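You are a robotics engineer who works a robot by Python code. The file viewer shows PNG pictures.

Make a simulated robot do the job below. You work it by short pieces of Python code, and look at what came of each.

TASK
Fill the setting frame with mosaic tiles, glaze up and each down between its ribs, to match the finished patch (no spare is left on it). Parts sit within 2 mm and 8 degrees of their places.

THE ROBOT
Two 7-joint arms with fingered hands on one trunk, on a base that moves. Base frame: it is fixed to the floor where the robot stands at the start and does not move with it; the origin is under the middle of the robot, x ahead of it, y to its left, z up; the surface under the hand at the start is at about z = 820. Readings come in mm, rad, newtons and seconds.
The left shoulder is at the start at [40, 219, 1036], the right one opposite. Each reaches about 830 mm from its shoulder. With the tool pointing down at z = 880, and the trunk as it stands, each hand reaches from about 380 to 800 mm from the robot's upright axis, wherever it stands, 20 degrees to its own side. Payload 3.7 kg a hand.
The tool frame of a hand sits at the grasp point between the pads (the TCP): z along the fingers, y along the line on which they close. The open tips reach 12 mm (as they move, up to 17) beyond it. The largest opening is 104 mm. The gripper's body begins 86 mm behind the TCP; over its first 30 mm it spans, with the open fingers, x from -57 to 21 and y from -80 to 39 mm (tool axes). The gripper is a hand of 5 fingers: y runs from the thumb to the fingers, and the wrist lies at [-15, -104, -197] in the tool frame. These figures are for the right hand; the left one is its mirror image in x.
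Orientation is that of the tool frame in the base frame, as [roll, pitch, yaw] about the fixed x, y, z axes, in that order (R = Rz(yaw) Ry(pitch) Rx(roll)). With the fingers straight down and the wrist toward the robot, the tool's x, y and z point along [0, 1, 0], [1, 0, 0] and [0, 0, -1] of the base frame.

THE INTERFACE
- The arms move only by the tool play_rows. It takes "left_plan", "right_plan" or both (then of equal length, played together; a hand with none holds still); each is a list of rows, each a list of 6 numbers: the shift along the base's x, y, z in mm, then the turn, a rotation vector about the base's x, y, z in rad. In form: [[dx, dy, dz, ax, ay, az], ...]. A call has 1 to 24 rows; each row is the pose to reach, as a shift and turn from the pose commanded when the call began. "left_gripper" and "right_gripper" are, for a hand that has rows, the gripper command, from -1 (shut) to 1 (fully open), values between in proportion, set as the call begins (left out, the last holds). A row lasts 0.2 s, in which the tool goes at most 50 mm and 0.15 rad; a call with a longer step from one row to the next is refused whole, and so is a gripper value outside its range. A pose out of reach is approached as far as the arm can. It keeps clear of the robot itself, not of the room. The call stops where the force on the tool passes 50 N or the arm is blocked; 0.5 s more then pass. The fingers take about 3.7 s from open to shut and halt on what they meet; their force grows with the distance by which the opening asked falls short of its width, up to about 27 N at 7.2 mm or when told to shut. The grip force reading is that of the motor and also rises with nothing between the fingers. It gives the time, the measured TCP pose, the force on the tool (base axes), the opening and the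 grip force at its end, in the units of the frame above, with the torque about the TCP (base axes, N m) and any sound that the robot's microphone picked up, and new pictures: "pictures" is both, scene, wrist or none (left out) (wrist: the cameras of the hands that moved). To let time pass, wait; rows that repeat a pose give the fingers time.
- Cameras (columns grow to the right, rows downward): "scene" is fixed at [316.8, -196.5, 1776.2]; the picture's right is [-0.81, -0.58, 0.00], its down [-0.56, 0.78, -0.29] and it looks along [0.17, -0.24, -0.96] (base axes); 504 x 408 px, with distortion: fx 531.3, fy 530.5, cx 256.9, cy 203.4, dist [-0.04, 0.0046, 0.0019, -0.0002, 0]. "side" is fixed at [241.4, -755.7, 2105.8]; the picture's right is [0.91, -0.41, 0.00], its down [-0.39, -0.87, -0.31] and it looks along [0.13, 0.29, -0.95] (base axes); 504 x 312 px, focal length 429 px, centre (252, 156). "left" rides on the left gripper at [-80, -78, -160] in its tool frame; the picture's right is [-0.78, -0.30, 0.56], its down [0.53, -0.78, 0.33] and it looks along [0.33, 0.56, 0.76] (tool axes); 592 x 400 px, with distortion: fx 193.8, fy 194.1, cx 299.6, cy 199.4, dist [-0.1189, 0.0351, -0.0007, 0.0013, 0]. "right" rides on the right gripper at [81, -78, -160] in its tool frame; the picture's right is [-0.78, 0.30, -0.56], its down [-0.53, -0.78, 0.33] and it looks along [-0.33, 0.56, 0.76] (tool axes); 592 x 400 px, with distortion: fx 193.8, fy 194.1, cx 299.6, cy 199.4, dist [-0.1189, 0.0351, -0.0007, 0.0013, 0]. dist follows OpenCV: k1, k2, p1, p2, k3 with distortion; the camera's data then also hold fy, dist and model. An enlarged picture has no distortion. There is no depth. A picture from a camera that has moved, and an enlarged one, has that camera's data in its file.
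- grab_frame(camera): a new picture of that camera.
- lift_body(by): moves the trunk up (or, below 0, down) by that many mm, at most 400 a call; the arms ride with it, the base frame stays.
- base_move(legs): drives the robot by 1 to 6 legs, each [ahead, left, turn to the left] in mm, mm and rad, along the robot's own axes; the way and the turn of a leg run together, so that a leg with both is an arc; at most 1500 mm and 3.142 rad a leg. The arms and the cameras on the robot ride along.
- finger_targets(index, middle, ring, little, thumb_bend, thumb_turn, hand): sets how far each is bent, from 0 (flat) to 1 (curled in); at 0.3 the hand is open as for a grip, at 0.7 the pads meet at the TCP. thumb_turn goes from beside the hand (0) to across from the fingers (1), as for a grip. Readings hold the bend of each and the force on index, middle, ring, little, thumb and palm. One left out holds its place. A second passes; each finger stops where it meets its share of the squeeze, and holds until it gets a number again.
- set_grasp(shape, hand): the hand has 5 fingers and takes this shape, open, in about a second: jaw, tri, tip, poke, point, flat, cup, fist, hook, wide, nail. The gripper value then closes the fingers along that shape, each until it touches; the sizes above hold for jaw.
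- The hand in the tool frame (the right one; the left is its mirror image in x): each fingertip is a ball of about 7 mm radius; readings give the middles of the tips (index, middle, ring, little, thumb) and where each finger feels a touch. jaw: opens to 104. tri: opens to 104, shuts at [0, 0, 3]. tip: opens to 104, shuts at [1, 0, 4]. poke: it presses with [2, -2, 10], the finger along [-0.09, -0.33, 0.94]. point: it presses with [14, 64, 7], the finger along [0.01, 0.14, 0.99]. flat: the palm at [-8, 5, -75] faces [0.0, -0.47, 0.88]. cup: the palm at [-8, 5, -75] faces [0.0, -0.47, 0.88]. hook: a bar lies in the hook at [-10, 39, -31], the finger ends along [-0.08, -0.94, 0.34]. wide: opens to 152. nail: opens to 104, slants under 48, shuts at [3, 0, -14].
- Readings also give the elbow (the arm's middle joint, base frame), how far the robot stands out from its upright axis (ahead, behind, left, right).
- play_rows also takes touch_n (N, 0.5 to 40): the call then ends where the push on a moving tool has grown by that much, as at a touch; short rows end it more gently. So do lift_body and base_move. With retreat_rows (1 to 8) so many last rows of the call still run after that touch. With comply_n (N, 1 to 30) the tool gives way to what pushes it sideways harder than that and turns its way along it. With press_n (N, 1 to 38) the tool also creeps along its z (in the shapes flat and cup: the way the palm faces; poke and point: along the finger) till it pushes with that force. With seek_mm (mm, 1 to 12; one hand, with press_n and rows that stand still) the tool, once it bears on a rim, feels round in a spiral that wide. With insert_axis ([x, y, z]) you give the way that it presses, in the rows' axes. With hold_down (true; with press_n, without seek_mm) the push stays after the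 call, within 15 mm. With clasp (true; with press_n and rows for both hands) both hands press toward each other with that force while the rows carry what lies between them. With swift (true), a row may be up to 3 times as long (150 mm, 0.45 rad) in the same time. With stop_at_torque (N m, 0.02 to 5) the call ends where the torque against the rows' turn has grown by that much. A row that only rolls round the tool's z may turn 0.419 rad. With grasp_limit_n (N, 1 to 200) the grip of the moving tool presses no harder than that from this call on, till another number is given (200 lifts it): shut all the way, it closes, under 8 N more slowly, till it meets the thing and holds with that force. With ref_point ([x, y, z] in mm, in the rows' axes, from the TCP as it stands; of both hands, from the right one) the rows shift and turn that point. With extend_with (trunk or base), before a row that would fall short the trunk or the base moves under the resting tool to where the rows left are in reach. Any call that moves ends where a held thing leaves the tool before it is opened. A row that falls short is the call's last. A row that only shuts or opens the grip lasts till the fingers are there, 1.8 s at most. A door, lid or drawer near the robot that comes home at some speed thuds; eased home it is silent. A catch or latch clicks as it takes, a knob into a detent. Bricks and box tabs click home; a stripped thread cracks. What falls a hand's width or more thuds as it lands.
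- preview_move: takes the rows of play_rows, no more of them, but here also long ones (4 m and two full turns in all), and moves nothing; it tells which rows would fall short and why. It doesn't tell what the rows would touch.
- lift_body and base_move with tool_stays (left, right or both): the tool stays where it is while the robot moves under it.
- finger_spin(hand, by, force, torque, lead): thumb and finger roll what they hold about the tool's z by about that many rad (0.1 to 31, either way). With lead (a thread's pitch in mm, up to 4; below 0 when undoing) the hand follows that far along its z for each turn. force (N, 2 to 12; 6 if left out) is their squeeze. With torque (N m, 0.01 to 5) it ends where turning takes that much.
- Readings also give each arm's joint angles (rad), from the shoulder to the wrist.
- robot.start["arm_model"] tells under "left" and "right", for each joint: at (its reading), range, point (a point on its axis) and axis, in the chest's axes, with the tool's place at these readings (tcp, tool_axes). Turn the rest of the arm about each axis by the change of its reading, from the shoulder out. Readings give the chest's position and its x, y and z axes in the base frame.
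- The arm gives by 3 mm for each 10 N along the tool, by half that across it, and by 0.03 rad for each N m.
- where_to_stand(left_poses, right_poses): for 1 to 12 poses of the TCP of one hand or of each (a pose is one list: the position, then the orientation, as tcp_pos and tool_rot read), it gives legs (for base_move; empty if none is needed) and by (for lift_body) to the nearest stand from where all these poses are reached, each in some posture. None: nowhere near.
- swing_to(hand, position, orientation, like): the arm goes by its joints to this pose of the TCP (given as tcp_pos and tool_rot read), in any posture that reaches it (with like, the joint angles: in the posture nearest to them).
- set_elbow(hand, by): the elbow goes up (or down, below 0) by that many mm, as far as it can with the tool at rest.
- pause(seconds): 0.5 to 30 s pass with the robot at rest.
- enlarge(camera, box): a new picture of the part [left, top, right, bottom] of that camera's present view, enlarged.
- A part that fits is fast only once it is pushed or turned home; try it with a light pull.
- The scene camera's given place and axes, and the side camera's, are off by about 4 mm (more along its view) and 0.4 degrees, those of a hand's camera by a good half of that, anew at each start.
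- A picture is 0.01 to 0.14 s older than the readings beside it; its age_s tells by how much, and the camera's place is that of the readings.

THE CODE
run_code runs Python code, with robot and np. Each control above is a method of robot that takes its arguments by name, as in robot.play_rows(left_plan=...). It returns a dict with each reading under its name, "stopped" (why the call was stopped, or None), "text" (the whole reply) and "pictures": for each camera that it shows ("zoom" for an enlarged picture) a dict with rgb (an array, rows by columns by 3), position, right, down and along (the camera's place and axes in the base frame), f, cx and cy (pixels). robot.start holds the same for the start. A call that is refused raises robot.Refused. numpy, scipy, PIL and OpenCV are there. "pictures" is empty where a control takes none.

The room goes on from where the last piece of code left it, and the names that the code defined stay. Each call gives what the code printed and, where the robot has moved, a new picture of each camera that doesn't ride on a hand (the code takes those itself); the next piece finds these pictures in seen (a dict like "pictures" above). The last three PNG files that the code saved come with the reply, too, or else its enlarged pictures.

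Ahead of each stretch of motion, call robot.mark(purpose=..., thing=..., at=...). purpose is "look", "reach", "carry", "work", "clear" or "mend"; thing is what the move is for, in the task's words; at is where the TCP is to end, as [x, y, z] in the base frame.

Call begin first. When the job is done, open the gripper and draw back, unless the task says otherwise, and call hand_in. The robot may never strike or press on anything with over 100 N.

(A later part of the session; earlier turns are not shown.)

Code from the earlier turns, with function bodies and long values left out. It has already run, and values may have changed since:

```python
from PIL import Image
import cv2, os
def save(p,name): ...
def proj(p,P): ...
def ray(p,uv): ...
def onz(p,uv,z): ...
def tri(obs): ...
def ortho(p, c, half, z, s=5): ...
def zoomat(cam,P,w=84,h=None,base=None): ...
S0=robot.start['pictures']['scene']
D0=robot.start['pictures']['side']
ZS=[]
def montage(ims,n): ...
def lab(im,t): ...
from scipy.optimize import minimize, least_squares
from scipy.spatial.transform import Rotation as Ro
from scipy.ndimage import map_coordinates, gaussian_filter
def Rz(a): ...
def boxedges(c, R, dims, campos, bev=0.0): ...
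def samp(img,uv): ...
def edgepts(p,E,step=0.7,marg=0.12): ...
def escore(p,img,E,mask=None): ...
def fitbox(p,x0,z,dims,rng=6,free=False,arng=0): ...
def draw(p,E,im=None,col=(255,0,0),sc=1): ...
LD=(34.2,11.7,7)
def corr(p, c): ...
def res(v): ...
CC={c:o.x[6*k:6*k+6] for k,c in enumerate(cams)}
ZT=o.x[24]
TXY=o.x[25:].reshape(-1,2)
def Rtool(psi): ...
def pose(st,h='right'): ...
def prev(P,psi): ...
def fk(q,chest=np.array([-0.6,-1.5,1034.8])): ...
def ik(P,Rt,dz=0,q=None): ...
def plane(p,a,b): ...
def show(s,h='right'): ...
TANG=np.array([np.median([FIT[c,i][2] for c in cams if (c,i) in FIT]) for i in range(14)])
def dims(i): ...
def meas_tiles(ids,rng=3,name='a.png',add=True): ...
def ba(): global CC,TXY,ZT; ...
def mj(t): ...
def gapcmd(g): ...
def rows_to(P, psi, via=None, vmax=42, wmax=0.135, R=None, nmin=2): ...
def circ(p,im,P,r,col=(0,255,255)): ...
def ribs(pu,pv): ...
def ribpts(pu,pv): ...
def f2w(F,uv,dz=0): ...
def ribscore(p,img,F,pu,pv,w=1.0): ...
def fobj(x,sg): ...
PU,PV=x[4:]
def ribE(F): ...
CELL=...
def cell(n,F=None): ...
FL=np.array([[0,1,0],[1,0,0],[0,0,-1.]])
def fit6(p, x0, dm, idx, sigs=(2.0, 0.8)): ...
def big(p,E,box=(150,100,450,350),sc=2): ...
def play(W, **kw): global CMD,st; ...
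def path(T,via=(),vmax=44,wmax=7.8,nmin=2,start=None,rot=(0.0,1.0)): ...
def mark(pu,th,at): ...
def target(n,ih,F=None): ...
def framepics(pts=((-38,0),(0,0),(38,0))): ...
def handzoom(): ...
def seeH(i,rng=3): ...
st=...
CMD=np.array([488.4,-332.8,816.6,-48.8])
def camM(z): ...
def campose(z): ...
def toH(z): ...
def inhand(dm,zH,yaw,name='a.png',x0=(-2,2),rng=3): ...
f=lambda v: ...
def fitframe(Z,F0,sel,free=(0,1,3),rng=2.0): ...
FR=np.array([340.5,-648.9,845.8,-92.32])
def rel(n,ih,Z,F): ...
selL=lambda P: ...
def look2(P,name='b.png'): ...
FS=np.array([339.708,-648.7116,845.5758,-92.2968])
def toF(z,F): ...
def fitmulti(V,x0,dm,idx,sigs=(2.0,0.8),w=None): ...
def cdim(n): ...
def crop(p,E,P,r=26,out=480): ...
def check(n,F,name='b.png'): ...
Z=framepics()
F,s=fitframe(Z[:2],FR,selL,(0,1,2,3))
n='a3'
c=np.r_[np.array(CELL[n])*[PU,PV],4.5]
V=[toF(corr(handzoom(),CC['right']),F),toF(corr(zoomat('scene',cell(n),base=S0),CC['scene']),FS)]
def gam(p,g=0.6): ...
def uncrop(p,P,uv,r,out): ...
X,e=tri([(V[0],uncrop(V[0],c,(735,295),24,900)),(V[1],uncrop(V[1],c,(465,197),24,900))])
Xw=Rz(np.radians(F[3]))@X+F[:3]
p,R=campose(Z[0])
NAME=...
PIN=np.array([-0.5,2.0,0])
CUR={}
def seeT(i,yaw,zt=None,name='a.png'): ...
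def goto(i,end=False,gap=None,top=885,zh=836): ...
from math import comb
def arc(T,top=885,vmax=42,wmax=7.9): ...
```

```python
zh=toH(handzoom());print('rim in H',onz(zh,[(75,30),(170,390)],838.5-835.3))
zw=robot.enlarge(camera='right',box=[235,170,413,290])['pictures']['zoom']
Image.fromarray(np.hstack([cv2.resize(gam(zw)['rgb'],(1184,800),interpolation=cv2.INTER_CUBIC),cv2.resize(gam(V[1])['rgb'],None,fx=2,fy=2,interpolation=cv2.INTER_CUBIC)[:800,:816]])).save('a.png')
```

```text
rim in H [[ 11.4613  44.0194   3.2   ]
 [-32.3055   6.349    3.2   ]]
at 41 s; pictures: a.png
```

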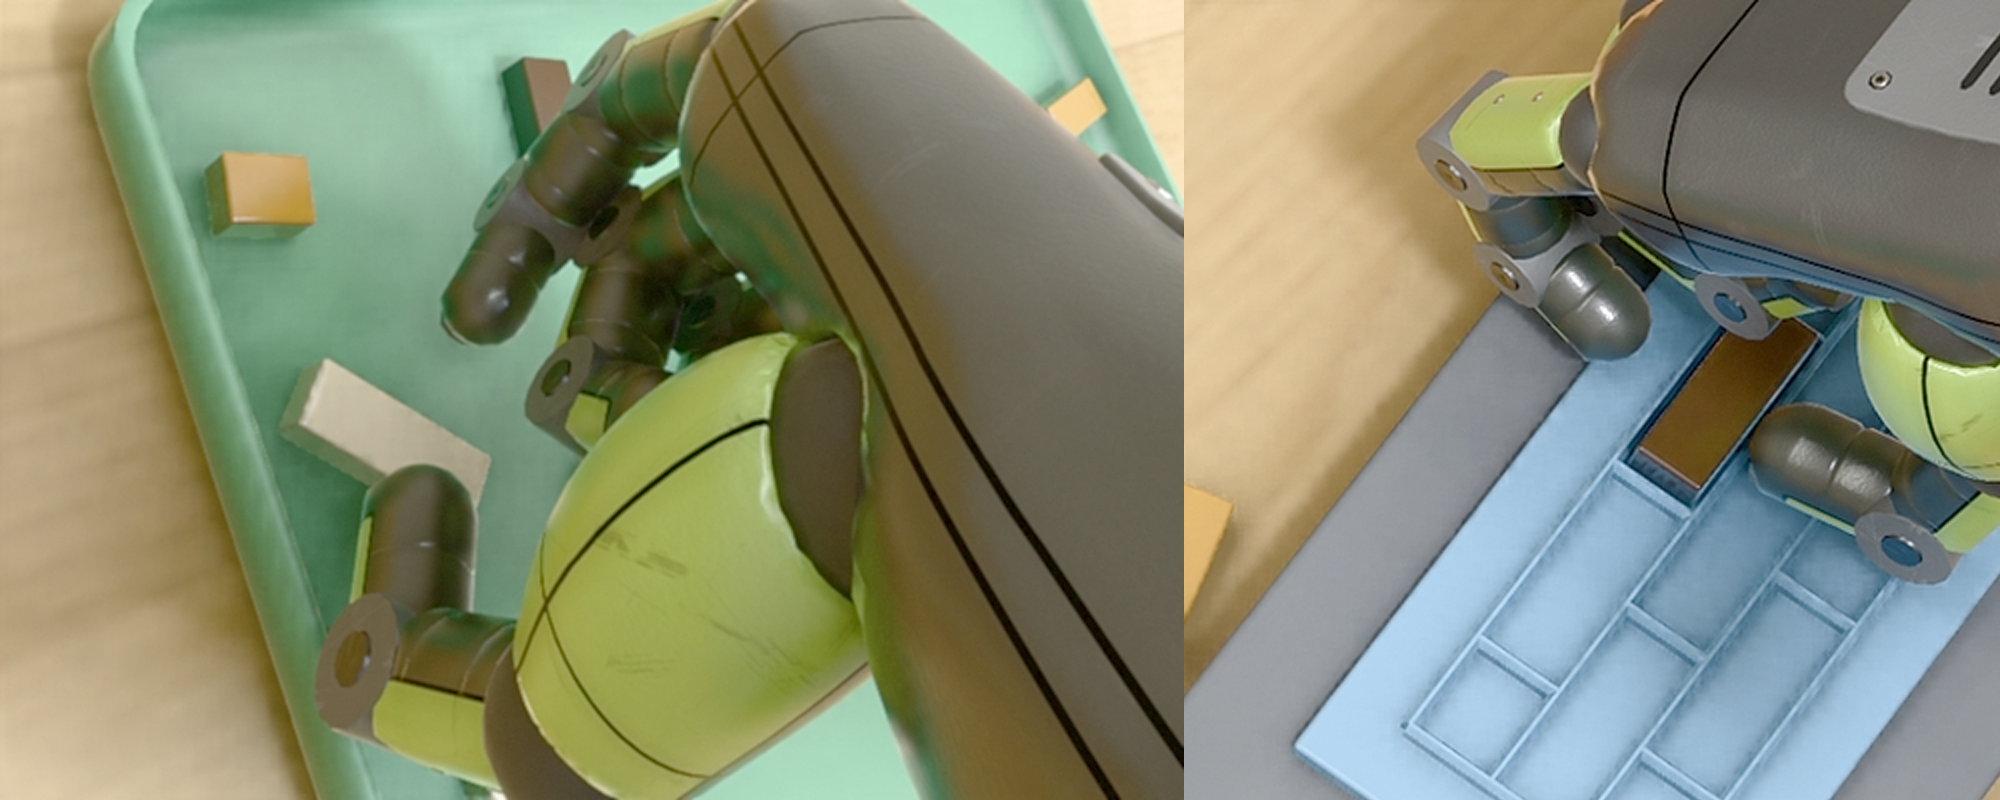

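```python
# scene view V[1] (frame coordinates) into the hand frame of that moment
p,R=campose(Z[0]);RH=R@FL;Mf=Rz(np.radians(F[3]));q=dict(V[1]);q['position']=RH.T@(Mf@V[1]['position']+F[:3]-p)
for k in('right','down','along'): q[k]=RH.T@Mf@V[1][k]
hw=toH(zw)
for nm,a,b in (('thumb IP',(352,658),(1902-1184,549)),('index DIP',(498,195),(1503-1184,273)),('index PIP',(593,70),(1450-1184,175))):
    print(nm,tri([(hw,np.array(a)/2),(q,np.array(b)/2)]))
zz=corr(zoomat('side',[560,-160,832],base=D0),CC['side'])
Image.fromarray(np.hstack([ortho(corr(ZS[i],CC['scene']),np.r_[TXY[i],0],60,838,5) for i in (11,12,13)])).save('a.png')
```

```text
thumb IP (array([-40.5174,   9.845 ,  22.8365]), [np.float64(0.12499424210006814), np.float64(0.12499424210010487)])
index DIP (array([35.9609,  8.5902, 17.6049]), [np.float64(0.10617181285227398), np.float64(0.10617181285223636)])
index PIP (array([49.5836, 11.236 , 39.2304]), [np.float64(0.13100335792852758), np.float64(0.1310033579285994)])
at 41 s; pictures: a.png
```

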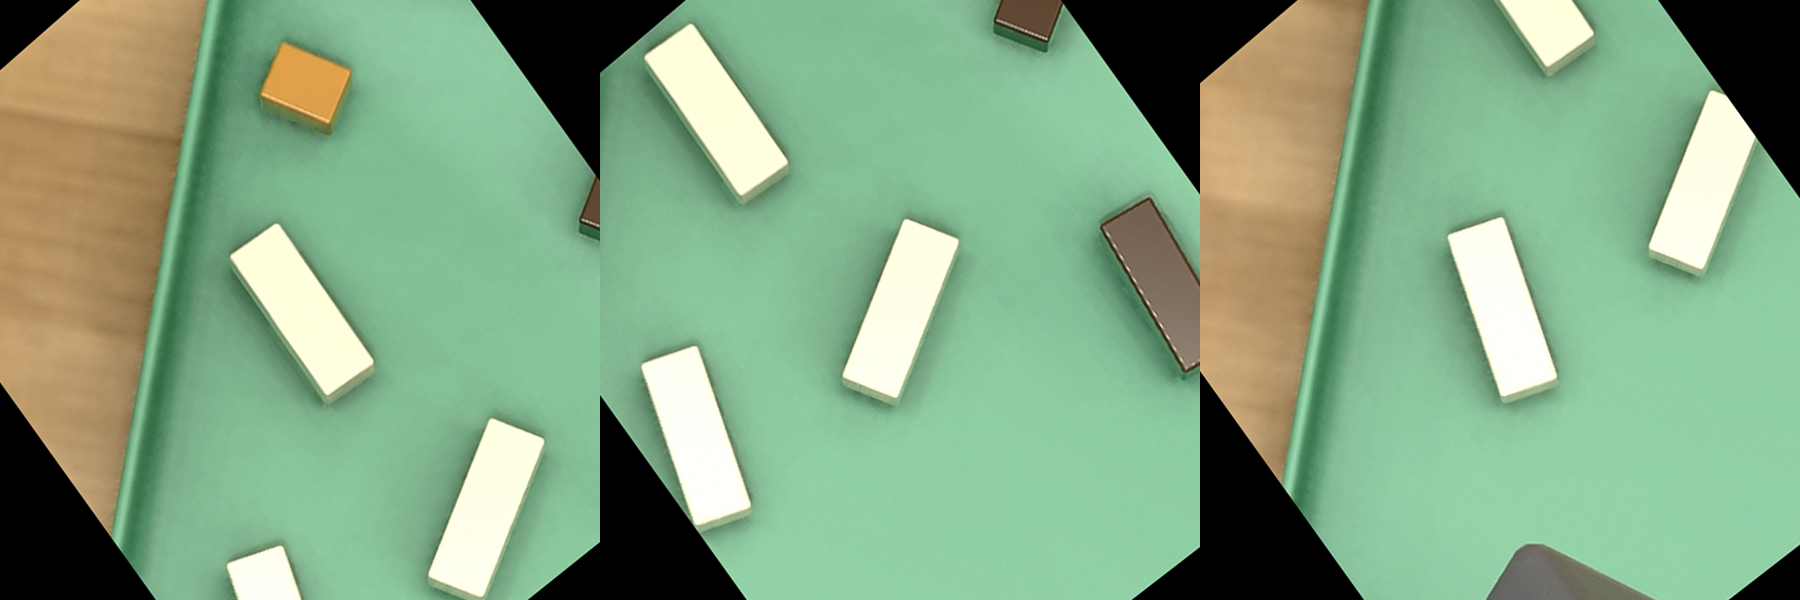

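```python
# rim centre lines from the top-down maps (z=838)
def o2w(c,half,px,s=5): return np.array([c[0]+half-px[1]/s,c[1]+half-px[0]/s])
RIM=[(o2w(TXY[10],40,(0,237)),o2w(TXY[5],40,(400,762-400))),(o2w(TXY[1],40,(0,55)),o2w(TXY[1],40,(400,126))),
     (o2w(TXY[0],40,(357,0)),o2w(TXY[0],40,(287,400))),(o2w(TXY[11],60,(216,0)),o2w(TXY[11],60,(122,535)))]
LEFT=set(range(14))-{2,4}
def cloud(skip):
    P=[]
    for a,b in RIM:
        d=(b-a)/np.linalg.norm(b-a);n=np.array([-d[1],d[0]])
        for w in(-2,2):
            for z in(826,830,834,838.5): P.append(np.c_[a+np.arange(-300,300)[:,None]*d+w*n,np.full(600,z)])
    for j in LEFT-{skip}:
        L,W,_=dims(j);g=np.array([[u,v,0] for u in np.linspace(-L/2,L/2,25) for v in np.linspace(-W/2,W/2,9)])
        P.append(g@Rz(np.radians(TANG[j])).T+np.r_[TXY[j],ZT])
    return np.vstack(P)
def clear(i,psi,g,off=(0,0)):
    Q=(cloud(i)-np.r_[TXY[i],825.5])@Rz(np.radians(psi))+PIN+[off[0],off[1],7.6];out=[]
    for a,b,r0,r1 in (([g/2+7.4,2.8,14.4],[g/2+24.8,1.3,17.6],7,7.5),([-g/2-7.3,2.8,15.1],[-g/2-29.3,.8,22.8],7.7,9)):
        a=np.array(a);b=np.array(b);m=min((np.linalg.norm(Q-(a+(b-a)*t),axis=1)-(r0+(r1-r0)*t)).min() for t in np.linspace(0,1,8))
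        D=Q-b;m=min(m,np.hypot(np.maximum(np.hypot(D[:,0],D[:,2])-r1,0),np.maximum(abs(D[:,1])-r1,0)).min());out.append(round(m,1))
    return out
for i,psi,g in[(11,-55.4,22),(6,69.2,22),(0,-.6,22),(1,72,22),(5,60,22),(5,68,21),(9,7,22),(12,68.4,22),(12,73,22),(12,-21.6,43),(13,18.7,43),(13,15,43),(7,30.2,43),(7,-60,22),(3,0,43)]: print(i,psi,g,clear(i,psi,g))
print([np.degrees(np.arctan2(*(b-a)[::-1])) for a,b in RIM])
```

```text
11 -55.4 22 [np.float64(15.3), np.float64(-7.5)]
6 69.2 22 [np.float64(15.7), np.float64(29.7)]
0 -0.6 22 [np.float64(14.3), np.float64(4.1)]
1 72 22 [np.float64(5.4), np.float64(13.8)]
5 60 22 [np.float64(22.0), np.float64(0.0)]
5 68 21 [np.float64(19.4), np.float64(5.3)]
9 7 22 [np.float64(18.5), np.float64(6.1)]
12 68.4 22 [np.float64(0.9), np.float64(6.6)]
12 73 22 [np.float64(4.0), np.float64(4.6)]
12 -21.6 43 [np.float64(6.4), np.float64(5.5)]
13 18.7 43 [np.float64(0.5), np.float64(26.0)]
13 15 43 [np.float64(3.3), np.float64(24.8)]
7 30.2 43 [np.float64(0.5), np.float64(17.6)]
7 -60 22 [np.float64(47.9), np.float64(7.7)]
3 0 43 [np.float64(13.0), np.float64(-4.0)]
[np.float64(-99.71585400899362), np.float64(-100.06516935275988), np.float64(170.07375449334828), np.float64(170.03479191468213)]
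at 41 s; pictures: none, as the robot has not moved
```

```python
def goto(i,end=False,gap=None,top=885,zh=836,dpsi=0):
    psi=TANG[i]-(0 if end else 90);psi=(psi+100)%180-100+dpsi
    CUR.update(i=i,yaw=(0 if end else 90)-dpsi,end=end)
    t=np.r_[TXY[i],0]-Rz(np.radians(psi))@PIN;T=[t[0]-.9,t[1]-.8,zh,psi]
    mark('reach',NAME[i]+' mosaic tile',[t[0],t[1],817])
    W=arc(T,top=top)
    rows=[[*(w[:3]-CMD[:3]),0,0,np.radians(w[3]-CMD[3])] for w in W]
    tx=robot.preview_move(right_plan=np.array(rows).tolist())['text']
    if 'every row' not in tx: print(tx);return
    gap=gap or (dims(i)[0 if end else 1]+10.5)
    if gap>st['right_finger_gap']+6:
        play(W[:2]);play(W[2:],right_gripper=gapcmd(gap))
    elif gap<st['right_finger_gap']-6:
        play(W[:2]);play(W[2:],right_gripper=gapcmd(gap))
    else: play(W,right_gripper=gapcmd(gap))
    return seeT(i,CUR['yaw'])
goto(6,top=858)
```

```text
t 46.2 stop None | cmd [ 629.1 -226.9  836.    69.2] err [ 1.1 -0.5 -0.2  0.1] tilt [-0.009  0.004] gap 22.4 grip 0.0 F [-0.3, -1.0, -0.3] ff 0.1 0.0
    tips [3.0, 18.6, -14.4] [2.9, -18.5, -15.1] touch None q [ 1.51  0.57 -1.4   0.8   1.99 -1.29 -1.05]
tile in hand frame [ 1.64  3.52 89.99] 5.3
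at 46 s; pictures: scene, side, a.png
```

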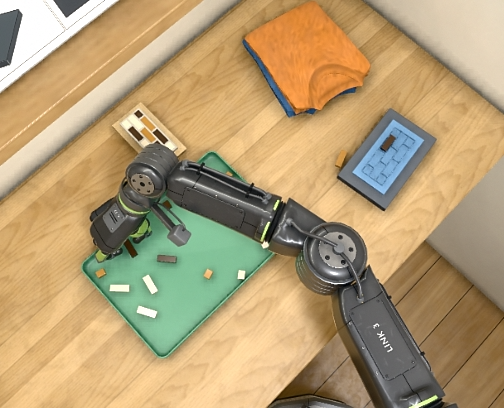

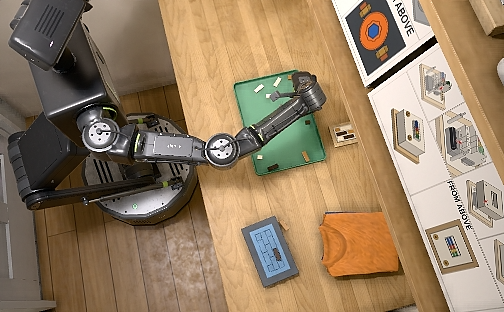

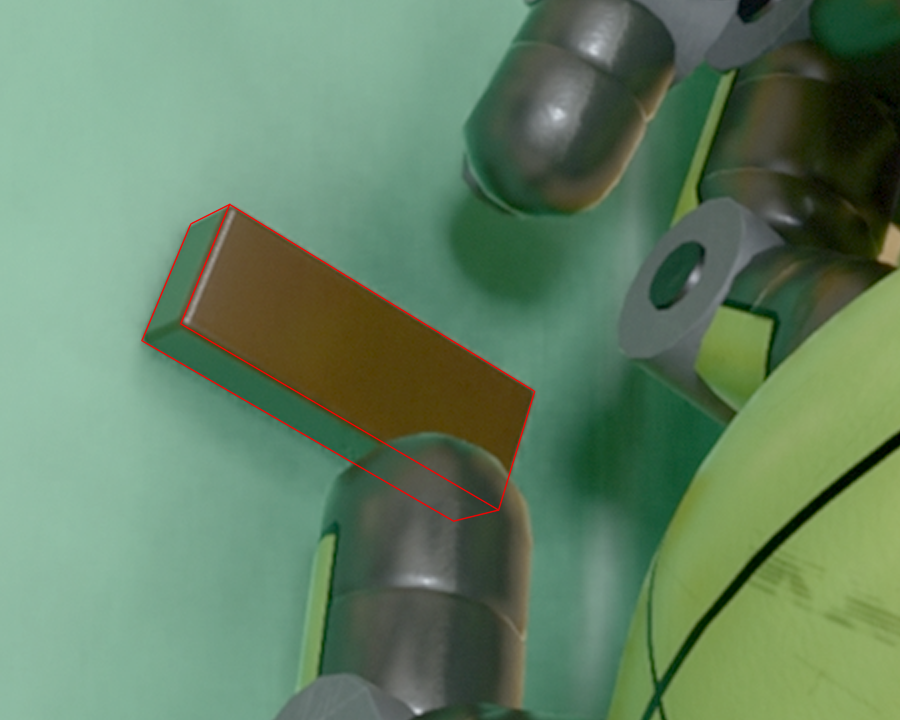

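```python
def pick(floor=825.5,lim=5,extra=(0,0)):
    global st,CMD
    x=CUR['x'];d=Rz(np.radians(CMD[3]))@(np.r_[x[:2]+extra,0]-PIN);z0=CMD[2];z1=floor-7.7
    W=[[CMD[0]+d[0]*a,CMD[1]+d[1]*a,z0+(z1-z0)*b,CMD[3]] for a,b in((.5,.15),(1,.45),(1,.75),(1,.93),(1,1))]
    play(W)
    if max(st['right_finger forces'])>4: print('early contact');return
    for k in range(3):
        st=robot.play_rows(right_plan=[[0]*6]*3,press_n=3);ff=st['right_finger forces'];print('press',st['right_tcp_pos'],st['right_contact_force'],ff,st.get('right_touch'))
        if ff[0]+ff[4]>1.2: break
    if st['right_tcp_pos'][2]>floor-6: print('too high');return
    st=robot.play_rows(right_plan=[[0]*6]*2,press_n=3,right_gripper=-1,grasp_limit_n=lim)
    print('shut',st['time'],st['right_tcp_pos'],st['right_contact_force'],st['right_finger_gap'],st['right_finger forces'],st.get('right_touch'))
    CMD[2]=floor-8.6
    CUR['ih'],_=inhand(dims(CUR['i']),15.2,0 if CUR['end'] else 90);return True
pick()
```

```text
t 47.4 stop None | cmd [ 628.4 -224.4  817.8   69.2] err [ 0.5 -1.3  0.1  0.1] tilt [-0.009  0.004] gap 22.4 grip 0.1 F [-0.2, -0.2, 0.3] ff 0.0 0.1
    tips [3.0, 18.6, -14.4] [2.9, -18.5, -15.1] touch None q [ 1.48  0.58 -1.42  0.82  2.   -1.25 -1.06]
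press [628.8, -224.7, 816.8] [0.2, 0.7, 3.3] [3.4, 0.0, 0.1, 0.1, 0.2, 0.1] [[5.9, 15.1, -6.3], None, None, None, None]
shut 50.3 [629.1, -224.8, 816.6] [1.1, -0.3, 2.6] 9.8 [6.1, 0.0, 0.0, 0.0, 4.2, 0.0] [[3.6, 7.3, -11.0], None, None, None, [2.8, -7.2, -14.0]]
inhand [ 0.17  1.87 15.2  91.17  0.    0.  ] 3.6 [ 0.26  1.99 15.2  89.96  1.63  2.5 ] 3.74
at 50 s; pictures: scene, side, a.png
```

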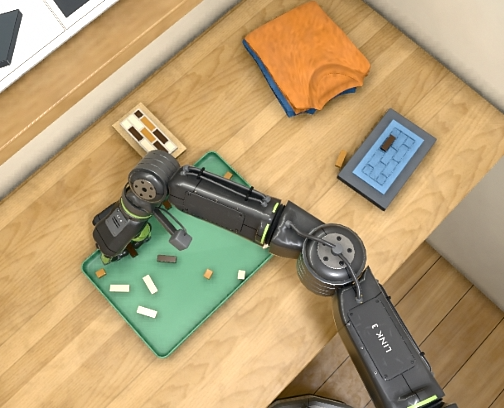

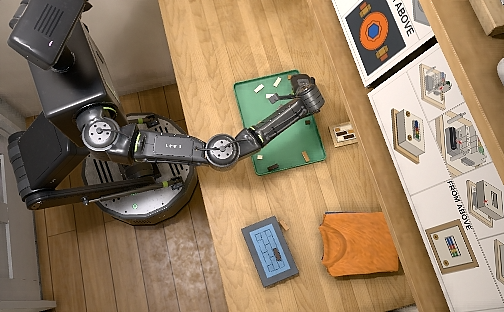

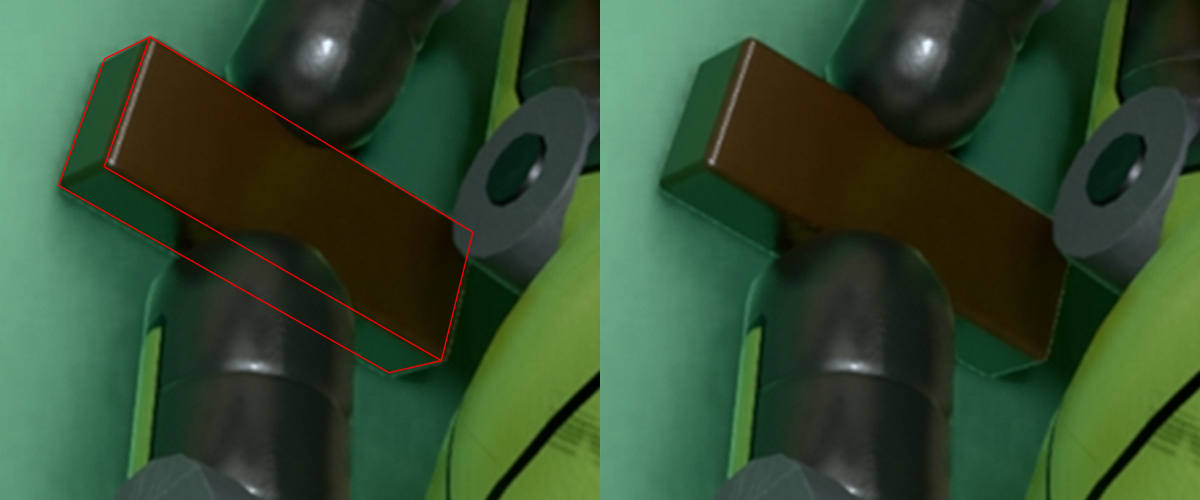

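```python
def fitframe2(Z,F0,free=(0,1,2,3),rng=2.4,zprior=None):
    Zc=[corr(z,CC['right']) for z in Z];P,N=ribpts(PU,PV);OK=[]
    for z in Zc:
        im=z['rgb'].astype(float);m=((im[...,2]>im[...,0]*1.25+4)&(im[...,2]>im[...,1])&(im[...,2]>55)).astype(np.uint8);m=cv2.erode(m,np.ones((9,9),np.uint8))
        uv=proj(z,f2w(F0,P));ok=(uv[:,0]>20)&(uv[:,0]<572)&(uv[:,1]>20)&(uv[:,1]<380)
        ok&=samp(m[...,None].astype(float),uv)[:,0]>.5;OK.append(ok)
    def sc(F,G):
        s=0;n=0
        for z,g,ok in zip(Zc,G,OK):
            c,a,b=[samp(g,proj(z,f2w(F,P[ok]+w*N[ok])))[:,0] for w in(0,.8,-.8)]
            s+=np.clip(np.minimum(c-a,c-b),-.1,.3).sum()+0.15*np.clip(2*c-a-b,-.3,.6).sum();n+=ok.sum()
        return s/n-0.003*(F[2]-F0[2])**2
    Gs=[[gaussian_filter(np.log(z['rgb'][...,1:].astype(float).mean(2)+10),sg)[...,None] for z in Zc] for sg in(1.8,1.2)]
    b=max((sc(F0+[dx,dy,0,0],Gs[0]),dx,dy) for dx in np.arange(-rng,rng+.01,.4) for dy in np.arange(-rng,rng+.01,.4))
    F=F0+[b[1],b[2],0,0];idx=list(free)
    for G in Gs:
        def f(v):
            y=F.copy();y[idx]=v;return -sc(y,G)
        o=minimize(f,F[idx],method='Nelder-Mead',options=dict(initial_simplex=np.vstack([F[idx],F[idx]+.25*np.eye(len(idx))]),xatol=.01,fatol=1e-5));F[idx]=o.x
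    return F,-o.fun,sum(ok.sum() for ok in OK)
def measure(zH=15.2):
    n=CUR['n'];Z=framepics(((-40,0),(0,0),(35,0)));F,s,k=fitframe2(Z,FR);print('frame score %.3f'%s,k)
    ih0=CUR['ih'];z=toH(handzoom());dm=dims(CUR['i'])
    x,_=fitbox(z,[ih0[0],ih0[1],ih0[3]],zH,dm,rng=2);ih,sa,Ea=fit6(z,[x[0],x[1],zH,x[2],0,0],dm,(0,1,3),sigs=(.8,));b,sb,_=fit6(z,ih,dm,(0,1,3,4,5))
    print('inhand',ih.round(2),round(sa,2),b.round(1),round(sb,2))
    d=rel(n,ih,Z,F);CUR.update(ih=ih,F=F,d=d)
    a=big(gam(z,.75),Ea,(100,50,500,350));zz=corr(Z[0 if CELL[n][0]<.1 else 1],CC['right']);bb=cv2.resize(big(zz,ribE(F),(0,0,592,399)),(890,600),interpolation=cv2.INTER_AREA)
    Image.fromarray(np.hstack([a,bb])).save('a.png');return d
def carry(n,top=885,zh=850):
    CUR['n']=n;LEFT.discard(CUR['i']);T=target(n,CUR['ih'])-[1.0,0.0,0,0];T[2]=zh
    mark('carry',NAME[CUR['i']]+' mosaic tile',[T[0],T[1],838])
    play(arc(T,top=top))
    if not st['stopped']: return measure()
carry('c2')
```

```text
t 55.5 stop None | cmd [ 324.6 -631.2  850.    -3.5] err [ 1.  -0.3 -1.3  0.2] tilt [0.003 0.001] gap 8.0 grip 4.8 F [0.3, -0.1, 0.4] ff 5.3 5.3
    tips [3.6, 9.9, -13.9] [3.4, -13.5, -16.6] touch [[1.8, 5.1, -11.4], None, None, None, [1.5, -7.0, -12.3]] q [ 1.51  1.92 -1.5   1.59  1.79 -0.96 -0.34]
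frame score 0.093 395
inhand [-0.44  1.9  15.2  90.52  0.    0.  ] 4.09 [-0.3  1.9 15.2 90.3  0.2  2.6] 4.14
F [ 339.53 -648.45  847.58  -92.33] to go [  0.36   0.26 -10.04] turn 0.6 camTCP-CMD [ 0.3  0.1 -0.6]
at 56 s; pictures: scene, side, a.png
```

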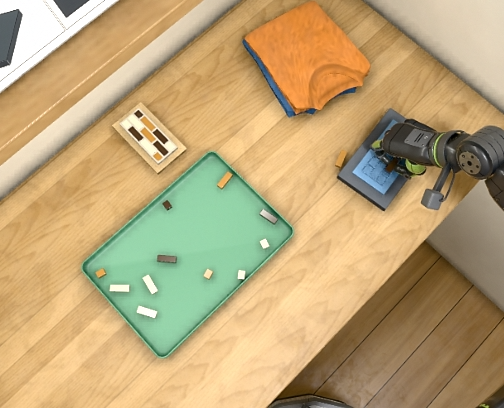

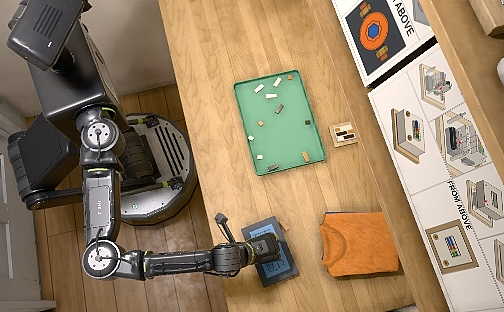

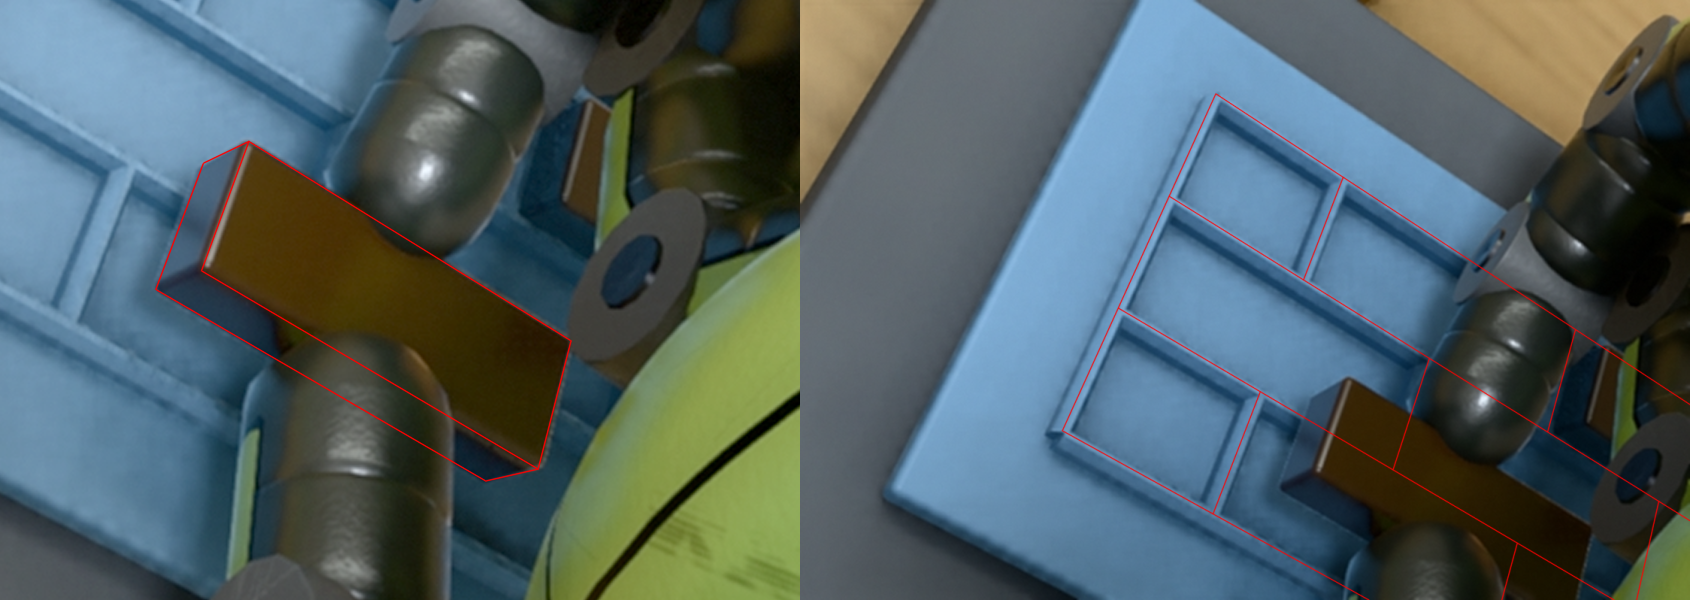

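```python
def lower(z=838.0):
    T=CMD+CUR['d'];z0=CMD[2];S=CMD.copy()
    play([[*(S[:2]+(T[:2]-S[:2])*a),z0+(z-z0)*b,S[3]+(T[3]-S[3])*a] for a,b in((.5,.12),(1,.4),(1,.7),(1,.9),(1,1))])
    return measure()
def seat(n,name='b.png'):
    Z=framepics(((-40,0),(0,0),(35,0)));F,s,k=fitframe2(Z,FR);c=np.r_[np.array(CELL[n])*[PU,PV],4.5]
    V=[toF(corr(handzoom(),CC['right']),F),toF(corr(zoomat('scene',cell(n),base=S0),CC['scene']),FS)]
    Image.fromarray(np.vstack([np.hstack([crop(gam(p),[],c,r=26,out=600) for p in V]),np.hstack([crop(gam(p),boxedges(c,np.eye(3),cdim(n),p['position']),c,r=26,out=600) for p in V])])).save(name)
def release(extra=8,corr_=0.5,dz=0):
    d=CUR['d'];mark('clear',NAME[CUR['i']]+' mosaic tile',CMD)
    play([CMD+[d[0]*corr_,d[1]*corr_,dz,0]]*2,right_gripper=gapcmd(dims(CUR['i'])[0 if CUR['end'] else 1]+extra));seat(CUR['n'])
d=lower()
if np.abs(d[:2]).max()<0.9: release(10.5)
```

```text
t 56.8 stop None | cmd [ 324.9 -630.9  838.    -2.9] err [-0.6 -0.3  0.2 -0. ] tilt [0.003 0.002] gap 8.0 grip 4.6 F [-0.2, 0.2, 3.7] ff 5.7 6.7
    tips [3.9, 10.5, -14.1] [2.2, -14.3, -15.4] touch [[1.8, 5.1, -11.2], None, None, None, [0.5, -7.7, -12.0]] q [ 1.5   1.92 -1.54  1.58  1.81 -0.92 -0.36]
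frame score 0.107 311
inhand [-1.1   1.73 15.2  91.71  0.    0.  ] 3.75 [-0.5  3.3 15.2 87.1  8.7 10.4] 4.07
F [ 340.01 -648.4   846.43  -92.43] to go [0.88 0.68 0.73] turn -1.1 camTCP-CMD [ 0.6 -0.3 -0.5]
t 58.3 stop None | cmd [ 325.4 -630.6  838.    -2.9] err [-0.6 -0.2 -1.6  0.1] tilt [0.002 0.003] gap 24.3 grip 0.0 F [-3.0, 1.1, 3.6] ff 4.5 0.0
    tips [2.4, 18.5, -15.3] [1.8, -19.4, -15.1] touch [[3.1, 20.4, -8.4], None, None, None, None] q [ 1.5   1.92 -1.54  1.59  1.81 -0.92 -0.36]
at 58 s; pictures: scene, side, a.png, b.png
```

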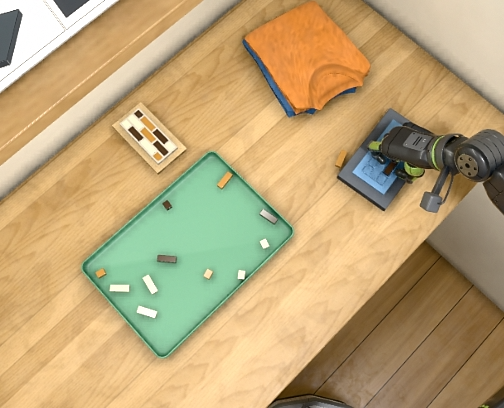

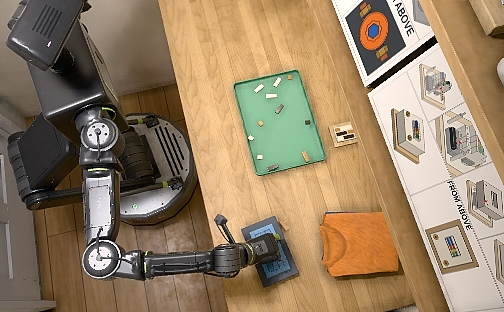

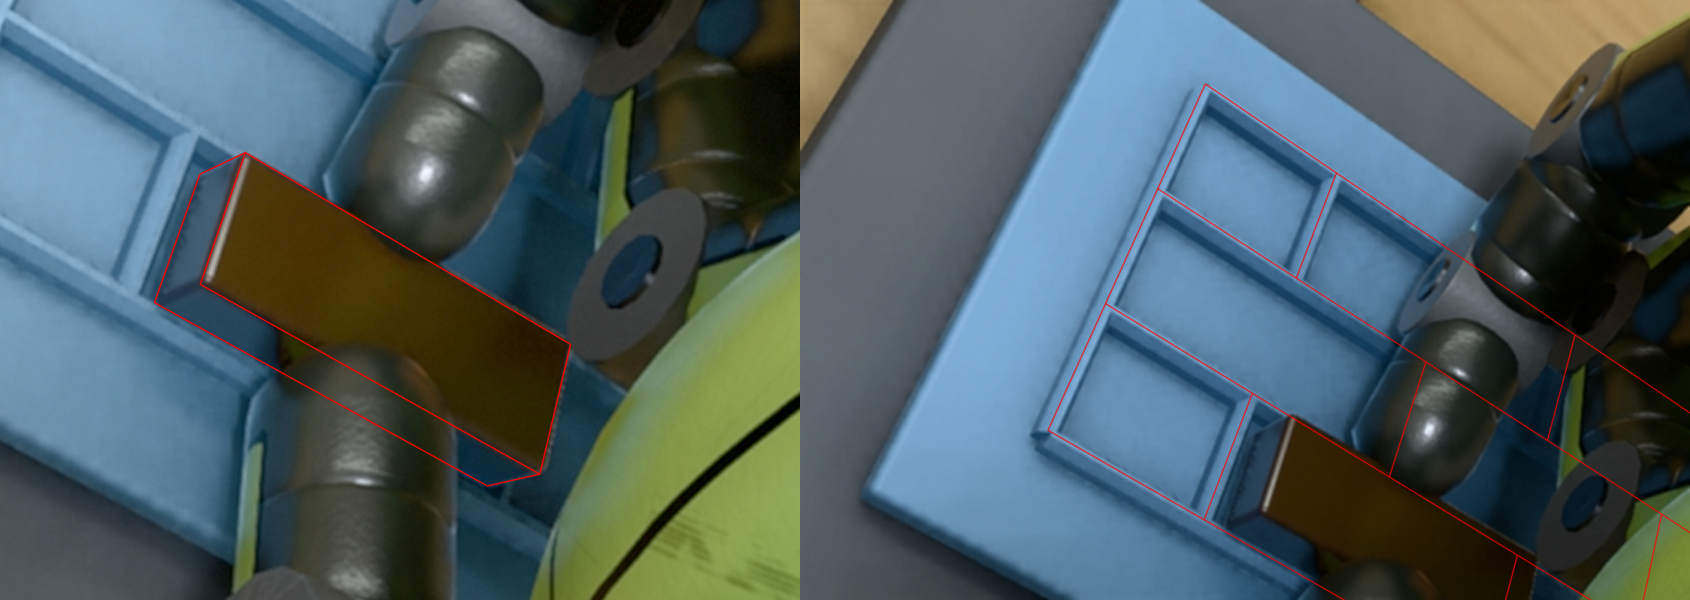

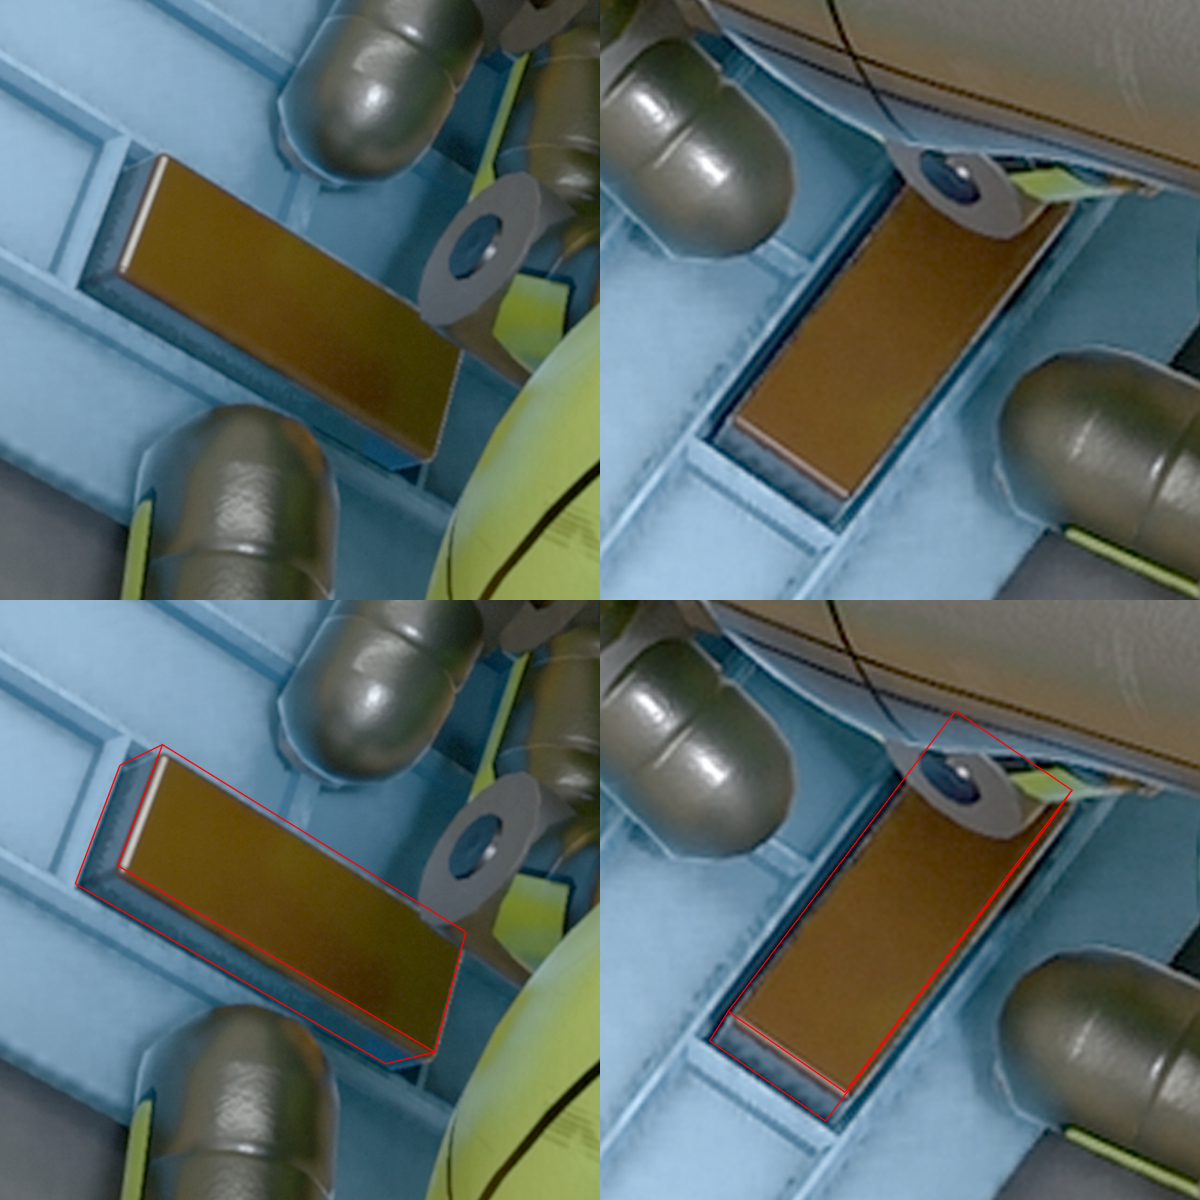

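```python
TILT=np.zeros(2)
def RHof(psi,tl): return Rz(np.radians(psi))@Ro.from_euler('YX',[-tl[0],tl[1]],degrees=True).as_matrix()
def mkrows(W,tilt):
    n=len(W);R0_=RHof(CMD[3],TILT);rows=[]
    for k,w in enumerate(W):
        u=mj(np.clip((k+1-(2 if n>6 else 0))/(n-(2 if n>6 else 0)),0,1))
        rows.append([float(v) for v in np.r_[w[:3]-CMD[:3],Ro.from_matrix(RHof(w[3],TILT+(tilt-TILT)*u)@R0_.T).as_rotvec()]])
    return rows
def play(W,tilt=None,**kw):
    global st,CMD,TILT
    W=np.array(W,float);tilt=TILT.copy() if tilt is None else np.array(tilt,float)
    st=robot.play_rows(right_plan=mkrows(W,tilt),**kw);p,R=pose(st)
    m=np.r_[p,np.degrees(np.arctan2(R[1,1],R[0,1]))]
    CMD=W[-1].copy();TILT=tilt
    print('t',st['time'],'stop',st['stopped'],'| cmd',CMD.round(1),'err',(m-CMD).round(1),'tilt',R[:2,2].round(3),'gap',st['right_finger_gap'],'grip',st['right_grip_force'],'F',st['right_contact_force'],'ff',st['right_finger forces'])
    print('    tips',st['right_fingertips'][0],st['right_fingertips'][4],'touch',st.get('right_touch'),'q',np.round(st['right_joint angles'],2))
    for l in st['text'].split('\n'):
        if 'short' in l or 'sound' in l or 'thud' in l: print(l)
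    if st['stopped']: CMD=m
    return st
def goto(i,end=False,gap=None,top=885,zh=836,dpsi=0,zt=None):
    psi=TANG[i]-(0 if end else 90);psi=(psi+100)%180-100+dpsi
    CUR.update(i=i,yaw=(0 if end else 90)-dpsi,end=end)
    t=np.r_[TXY[i],0]-Rz(np.radians(psi))@PIN;T=[t[0]-.9,t[1]-.3,zh,psi]
    mark('reach',NAME[i]+' mosaic tile',[t[0],t[1],817])
    W=arc(T,top=top)
    tx=robot.preview_move(right_plan=mkrows(W,np.zeros(2)))['text']
    if 'every row' not in tx: print(tx);return
    gap=gap or (dims(i)[0 if end else 1]+10.5)
    if abs(gap-st['right_finger_gap'])>6:
        play(W[:2]);play(W[2:],tilt=(0,0),right_gripper=gapcmd(gap))
    else: play(W,tilt=(0,0),right_gripper=gapcmd(gap))
    return seeT(i,CUR['yaw'],zt)
def carry(n,top=885,zh=850,tilt=(0,0)):
    CUR['n']=n;LEFT.discard(CUR['i']);T=target(n,CUR['ih'])-[0.5,0.0,0,0];T[2]=zh
    T[:2]-=(RHof(T[3],tilt)@[0,0,8.2])[:2]
    mark('carry',NAME[CUR['i']]+' mosaic tile',[T[0],T[1],838.5])
    play(arc(T,top=top),tilt=tilt)
    if not st['stopped']: return measure()
goto(0,top=880)
```

```text
t 61.7 stop None | cmd [ 565.7 -434.2  836.    -0.6] err [ 0.9 -1.1 -2.   0.1] tilt [-0.008  0.008] gap 23.6 grip 0.1 F [-0.3, 0.2, 1.0] ff [0.1, 0.0, 0.1, 0.1, 0.0, 0.1]
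    tips [3.4, 18.6, -12.9] [1.8, -19.4, -15.1] touch None q [ 1.44  1.2  -1.42  1.46  1.34 -0.99  0.33]
tile in hand frame [ 0.37  3.92 90.5 ] 4.3
at 62 s; pictures: scene, side, a.png
```

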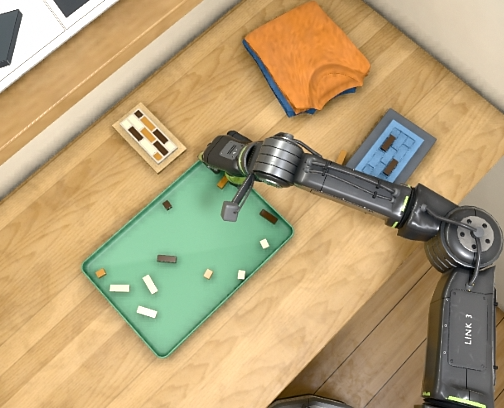

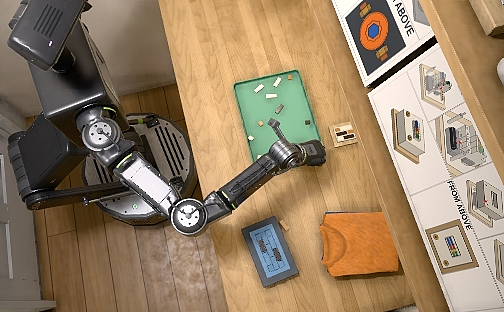

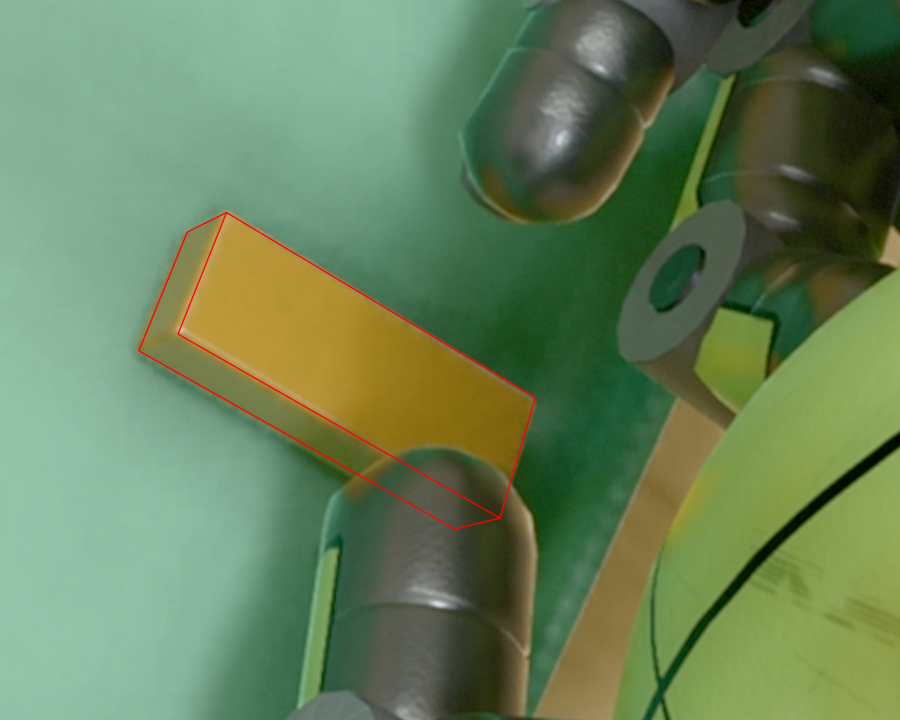

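```python
def held():
    t=st.get('right_touch');return t is not None and t[0] is not None and t[4] is not None and st['right_finger_gap']>6 and st['right_grip_force']>3
if pick() and held(): carry('c3',top=880,tilt=(5,0))
```

```text
t 63.0 stop None | cmd [ 566.6 -432.3  817.8   -0.6] err [ 1.5 -0.5 -0.1  0.1] tilt [-0.005  0.008] gap 23.8 grip 0.0 F [0.2, -0.2, 4.0] ff [3.4, 0.0, 0.0, 0.0, 0.0, 0.1]
    tips [2.7, 18.2, -14.6] [1.8, -19.4, -15.1] touch [[5.7, 14.0, -6.8], None, None, None, None] q [ 1.41  1.19 -1.42  1.47  1.31 -0.95  0.35]
press [568.5, -432.8, 817.3] [-0.8, -0.8, 2.8] [3.3, 0.0, 0.1, 0.0, 0.0, 0.0] [[5.9, 15.3, -6.5], None, None, None, None]
shut 65.6 [568.5, -432.6, 817.5] [0.7, 0.0, 3.9] 9.1 [6.2, 0.0, 0.0, 0.0, 3.5, 0.0] [[4.3, 9.6, -9.3], None, None, None, [1.8, -7.2, -15.1]]
inhand [ 0.02  1.16 15.2  90.79  0.    0.  ] 3.44 [ 0.23  1.57 15.2  89.38  2.68  3.82] 3.69
t 69.3 stop None | cmd [ 324.4 -668.4  850.    -3.1] err [-0.6 -0.7 -1.3  0.2] tilt [ 0.08  -0.002] gap 7.8 grip 5.4 F [-0.4, 0.1, -1.0] ff [4.1, 0.0, 0.0, 0.1, 4.2, 0.1]
    tips [4.2, 10.1, -13.7] [2.3, -12.9, -15.1] touch [[3.2, 4.7, -12.8], None, None, None, [1.7, -7.4, -14.6]] q [ 1.49  1.92 -1.52  1.44  1.96 -0.89 -0.56]
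frame score 0.124 511
inhand [-0.55  1.66 15.2  92.15  0.    0.  ] 4.36 [-0.3  1.8 15.2 90.8  2.6  4.7] 4.51
F [ 339.76 -648.15  846.16  -92.23] to go [  0.11   0.59 -10.25] turn -1.5 camTCP-CMD [ 0.2 -0.4 -1.7]
at 69 s; pictures: scene, side, a.png
```

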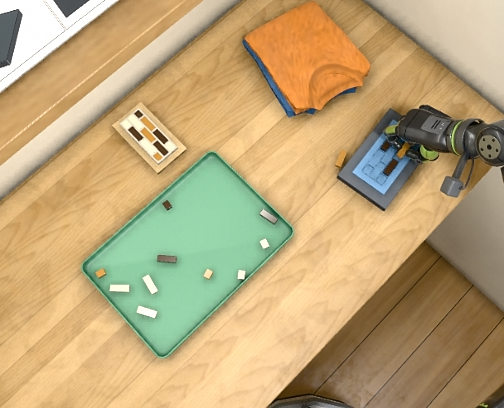

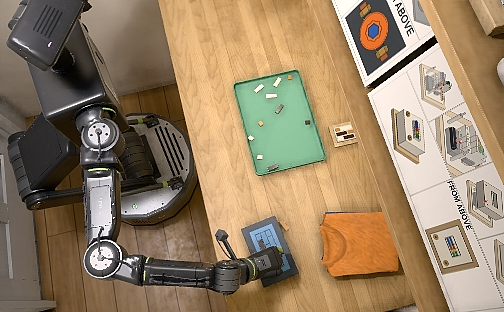

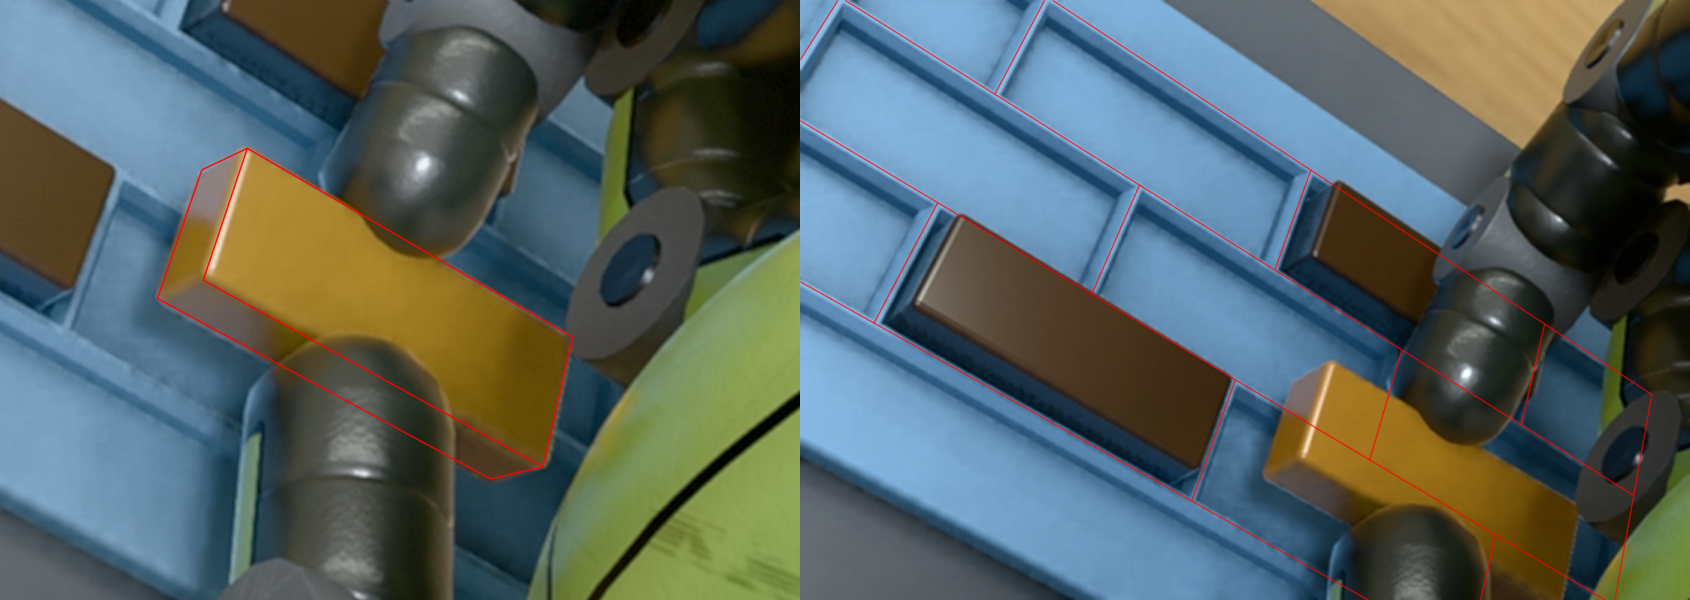

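```python
CUR['d'][3]=-0.9
d=lower(839.4)
if np.abs(d[:2]).max()<0.9: release(9,dz=0.6)
```

```text
t 70.7 stop None | cmd [ 324.6 -667.8  839.4   -4. ] err [ 1.3 -1.  -0.9  0.1] tilt [ 0.081 -0.004] gap 7.6 grip 4.4 F [0.3, -0.4, 1.9] ff [5.9, 0.1, 0.0, 0.0, 4.0, 0.1]
    tips [4.0, 10.4, -13.2] [2.3, -12.9, -15.1] touch [[2.8, 5.1, -12.8], None, None, None, [2.6, -6.4, -15.5]] q [ 1.48  1.92 -1.56  1.45  1.96 -0.85 -0.54]
frame score 0.122 477
inhand [-0.9   1.59 15.2  90.71  0.    0.  ] 4.2 [-0.7  2.1 15.2 89.4  2.5  3.6] 4.35
F [ 340.19 -649.39  845.37  -92.11] to go [ 0.13 -0.72 -0.42] turn 1.1 camTCP-CMD [ 0.8 -0.9 -1.7]
t 72.3 stop None | cmd [ 324.6 -668.2  840.    -4. ] err [ 0.4 -1.1 -0.2  0.1] tilt [ 0.081 -0.004] gap 23.6 grip 0.0 F [-1.0, 0.0, 3.0] ff [2.5, 0.0, 0.0, 0.1, 0.0, 0.0]
    tips [1.8, 19.4, -13.5] [2.4, -18.9, -15.3] touch [[2.0, 23.8, -8.1], None, None, None, None] q [ 1.48  1.92 -1.55  1.45  1.96 -0.85 -0.55]
at 72 s; pictures: scene, side, a.png, b.png
```

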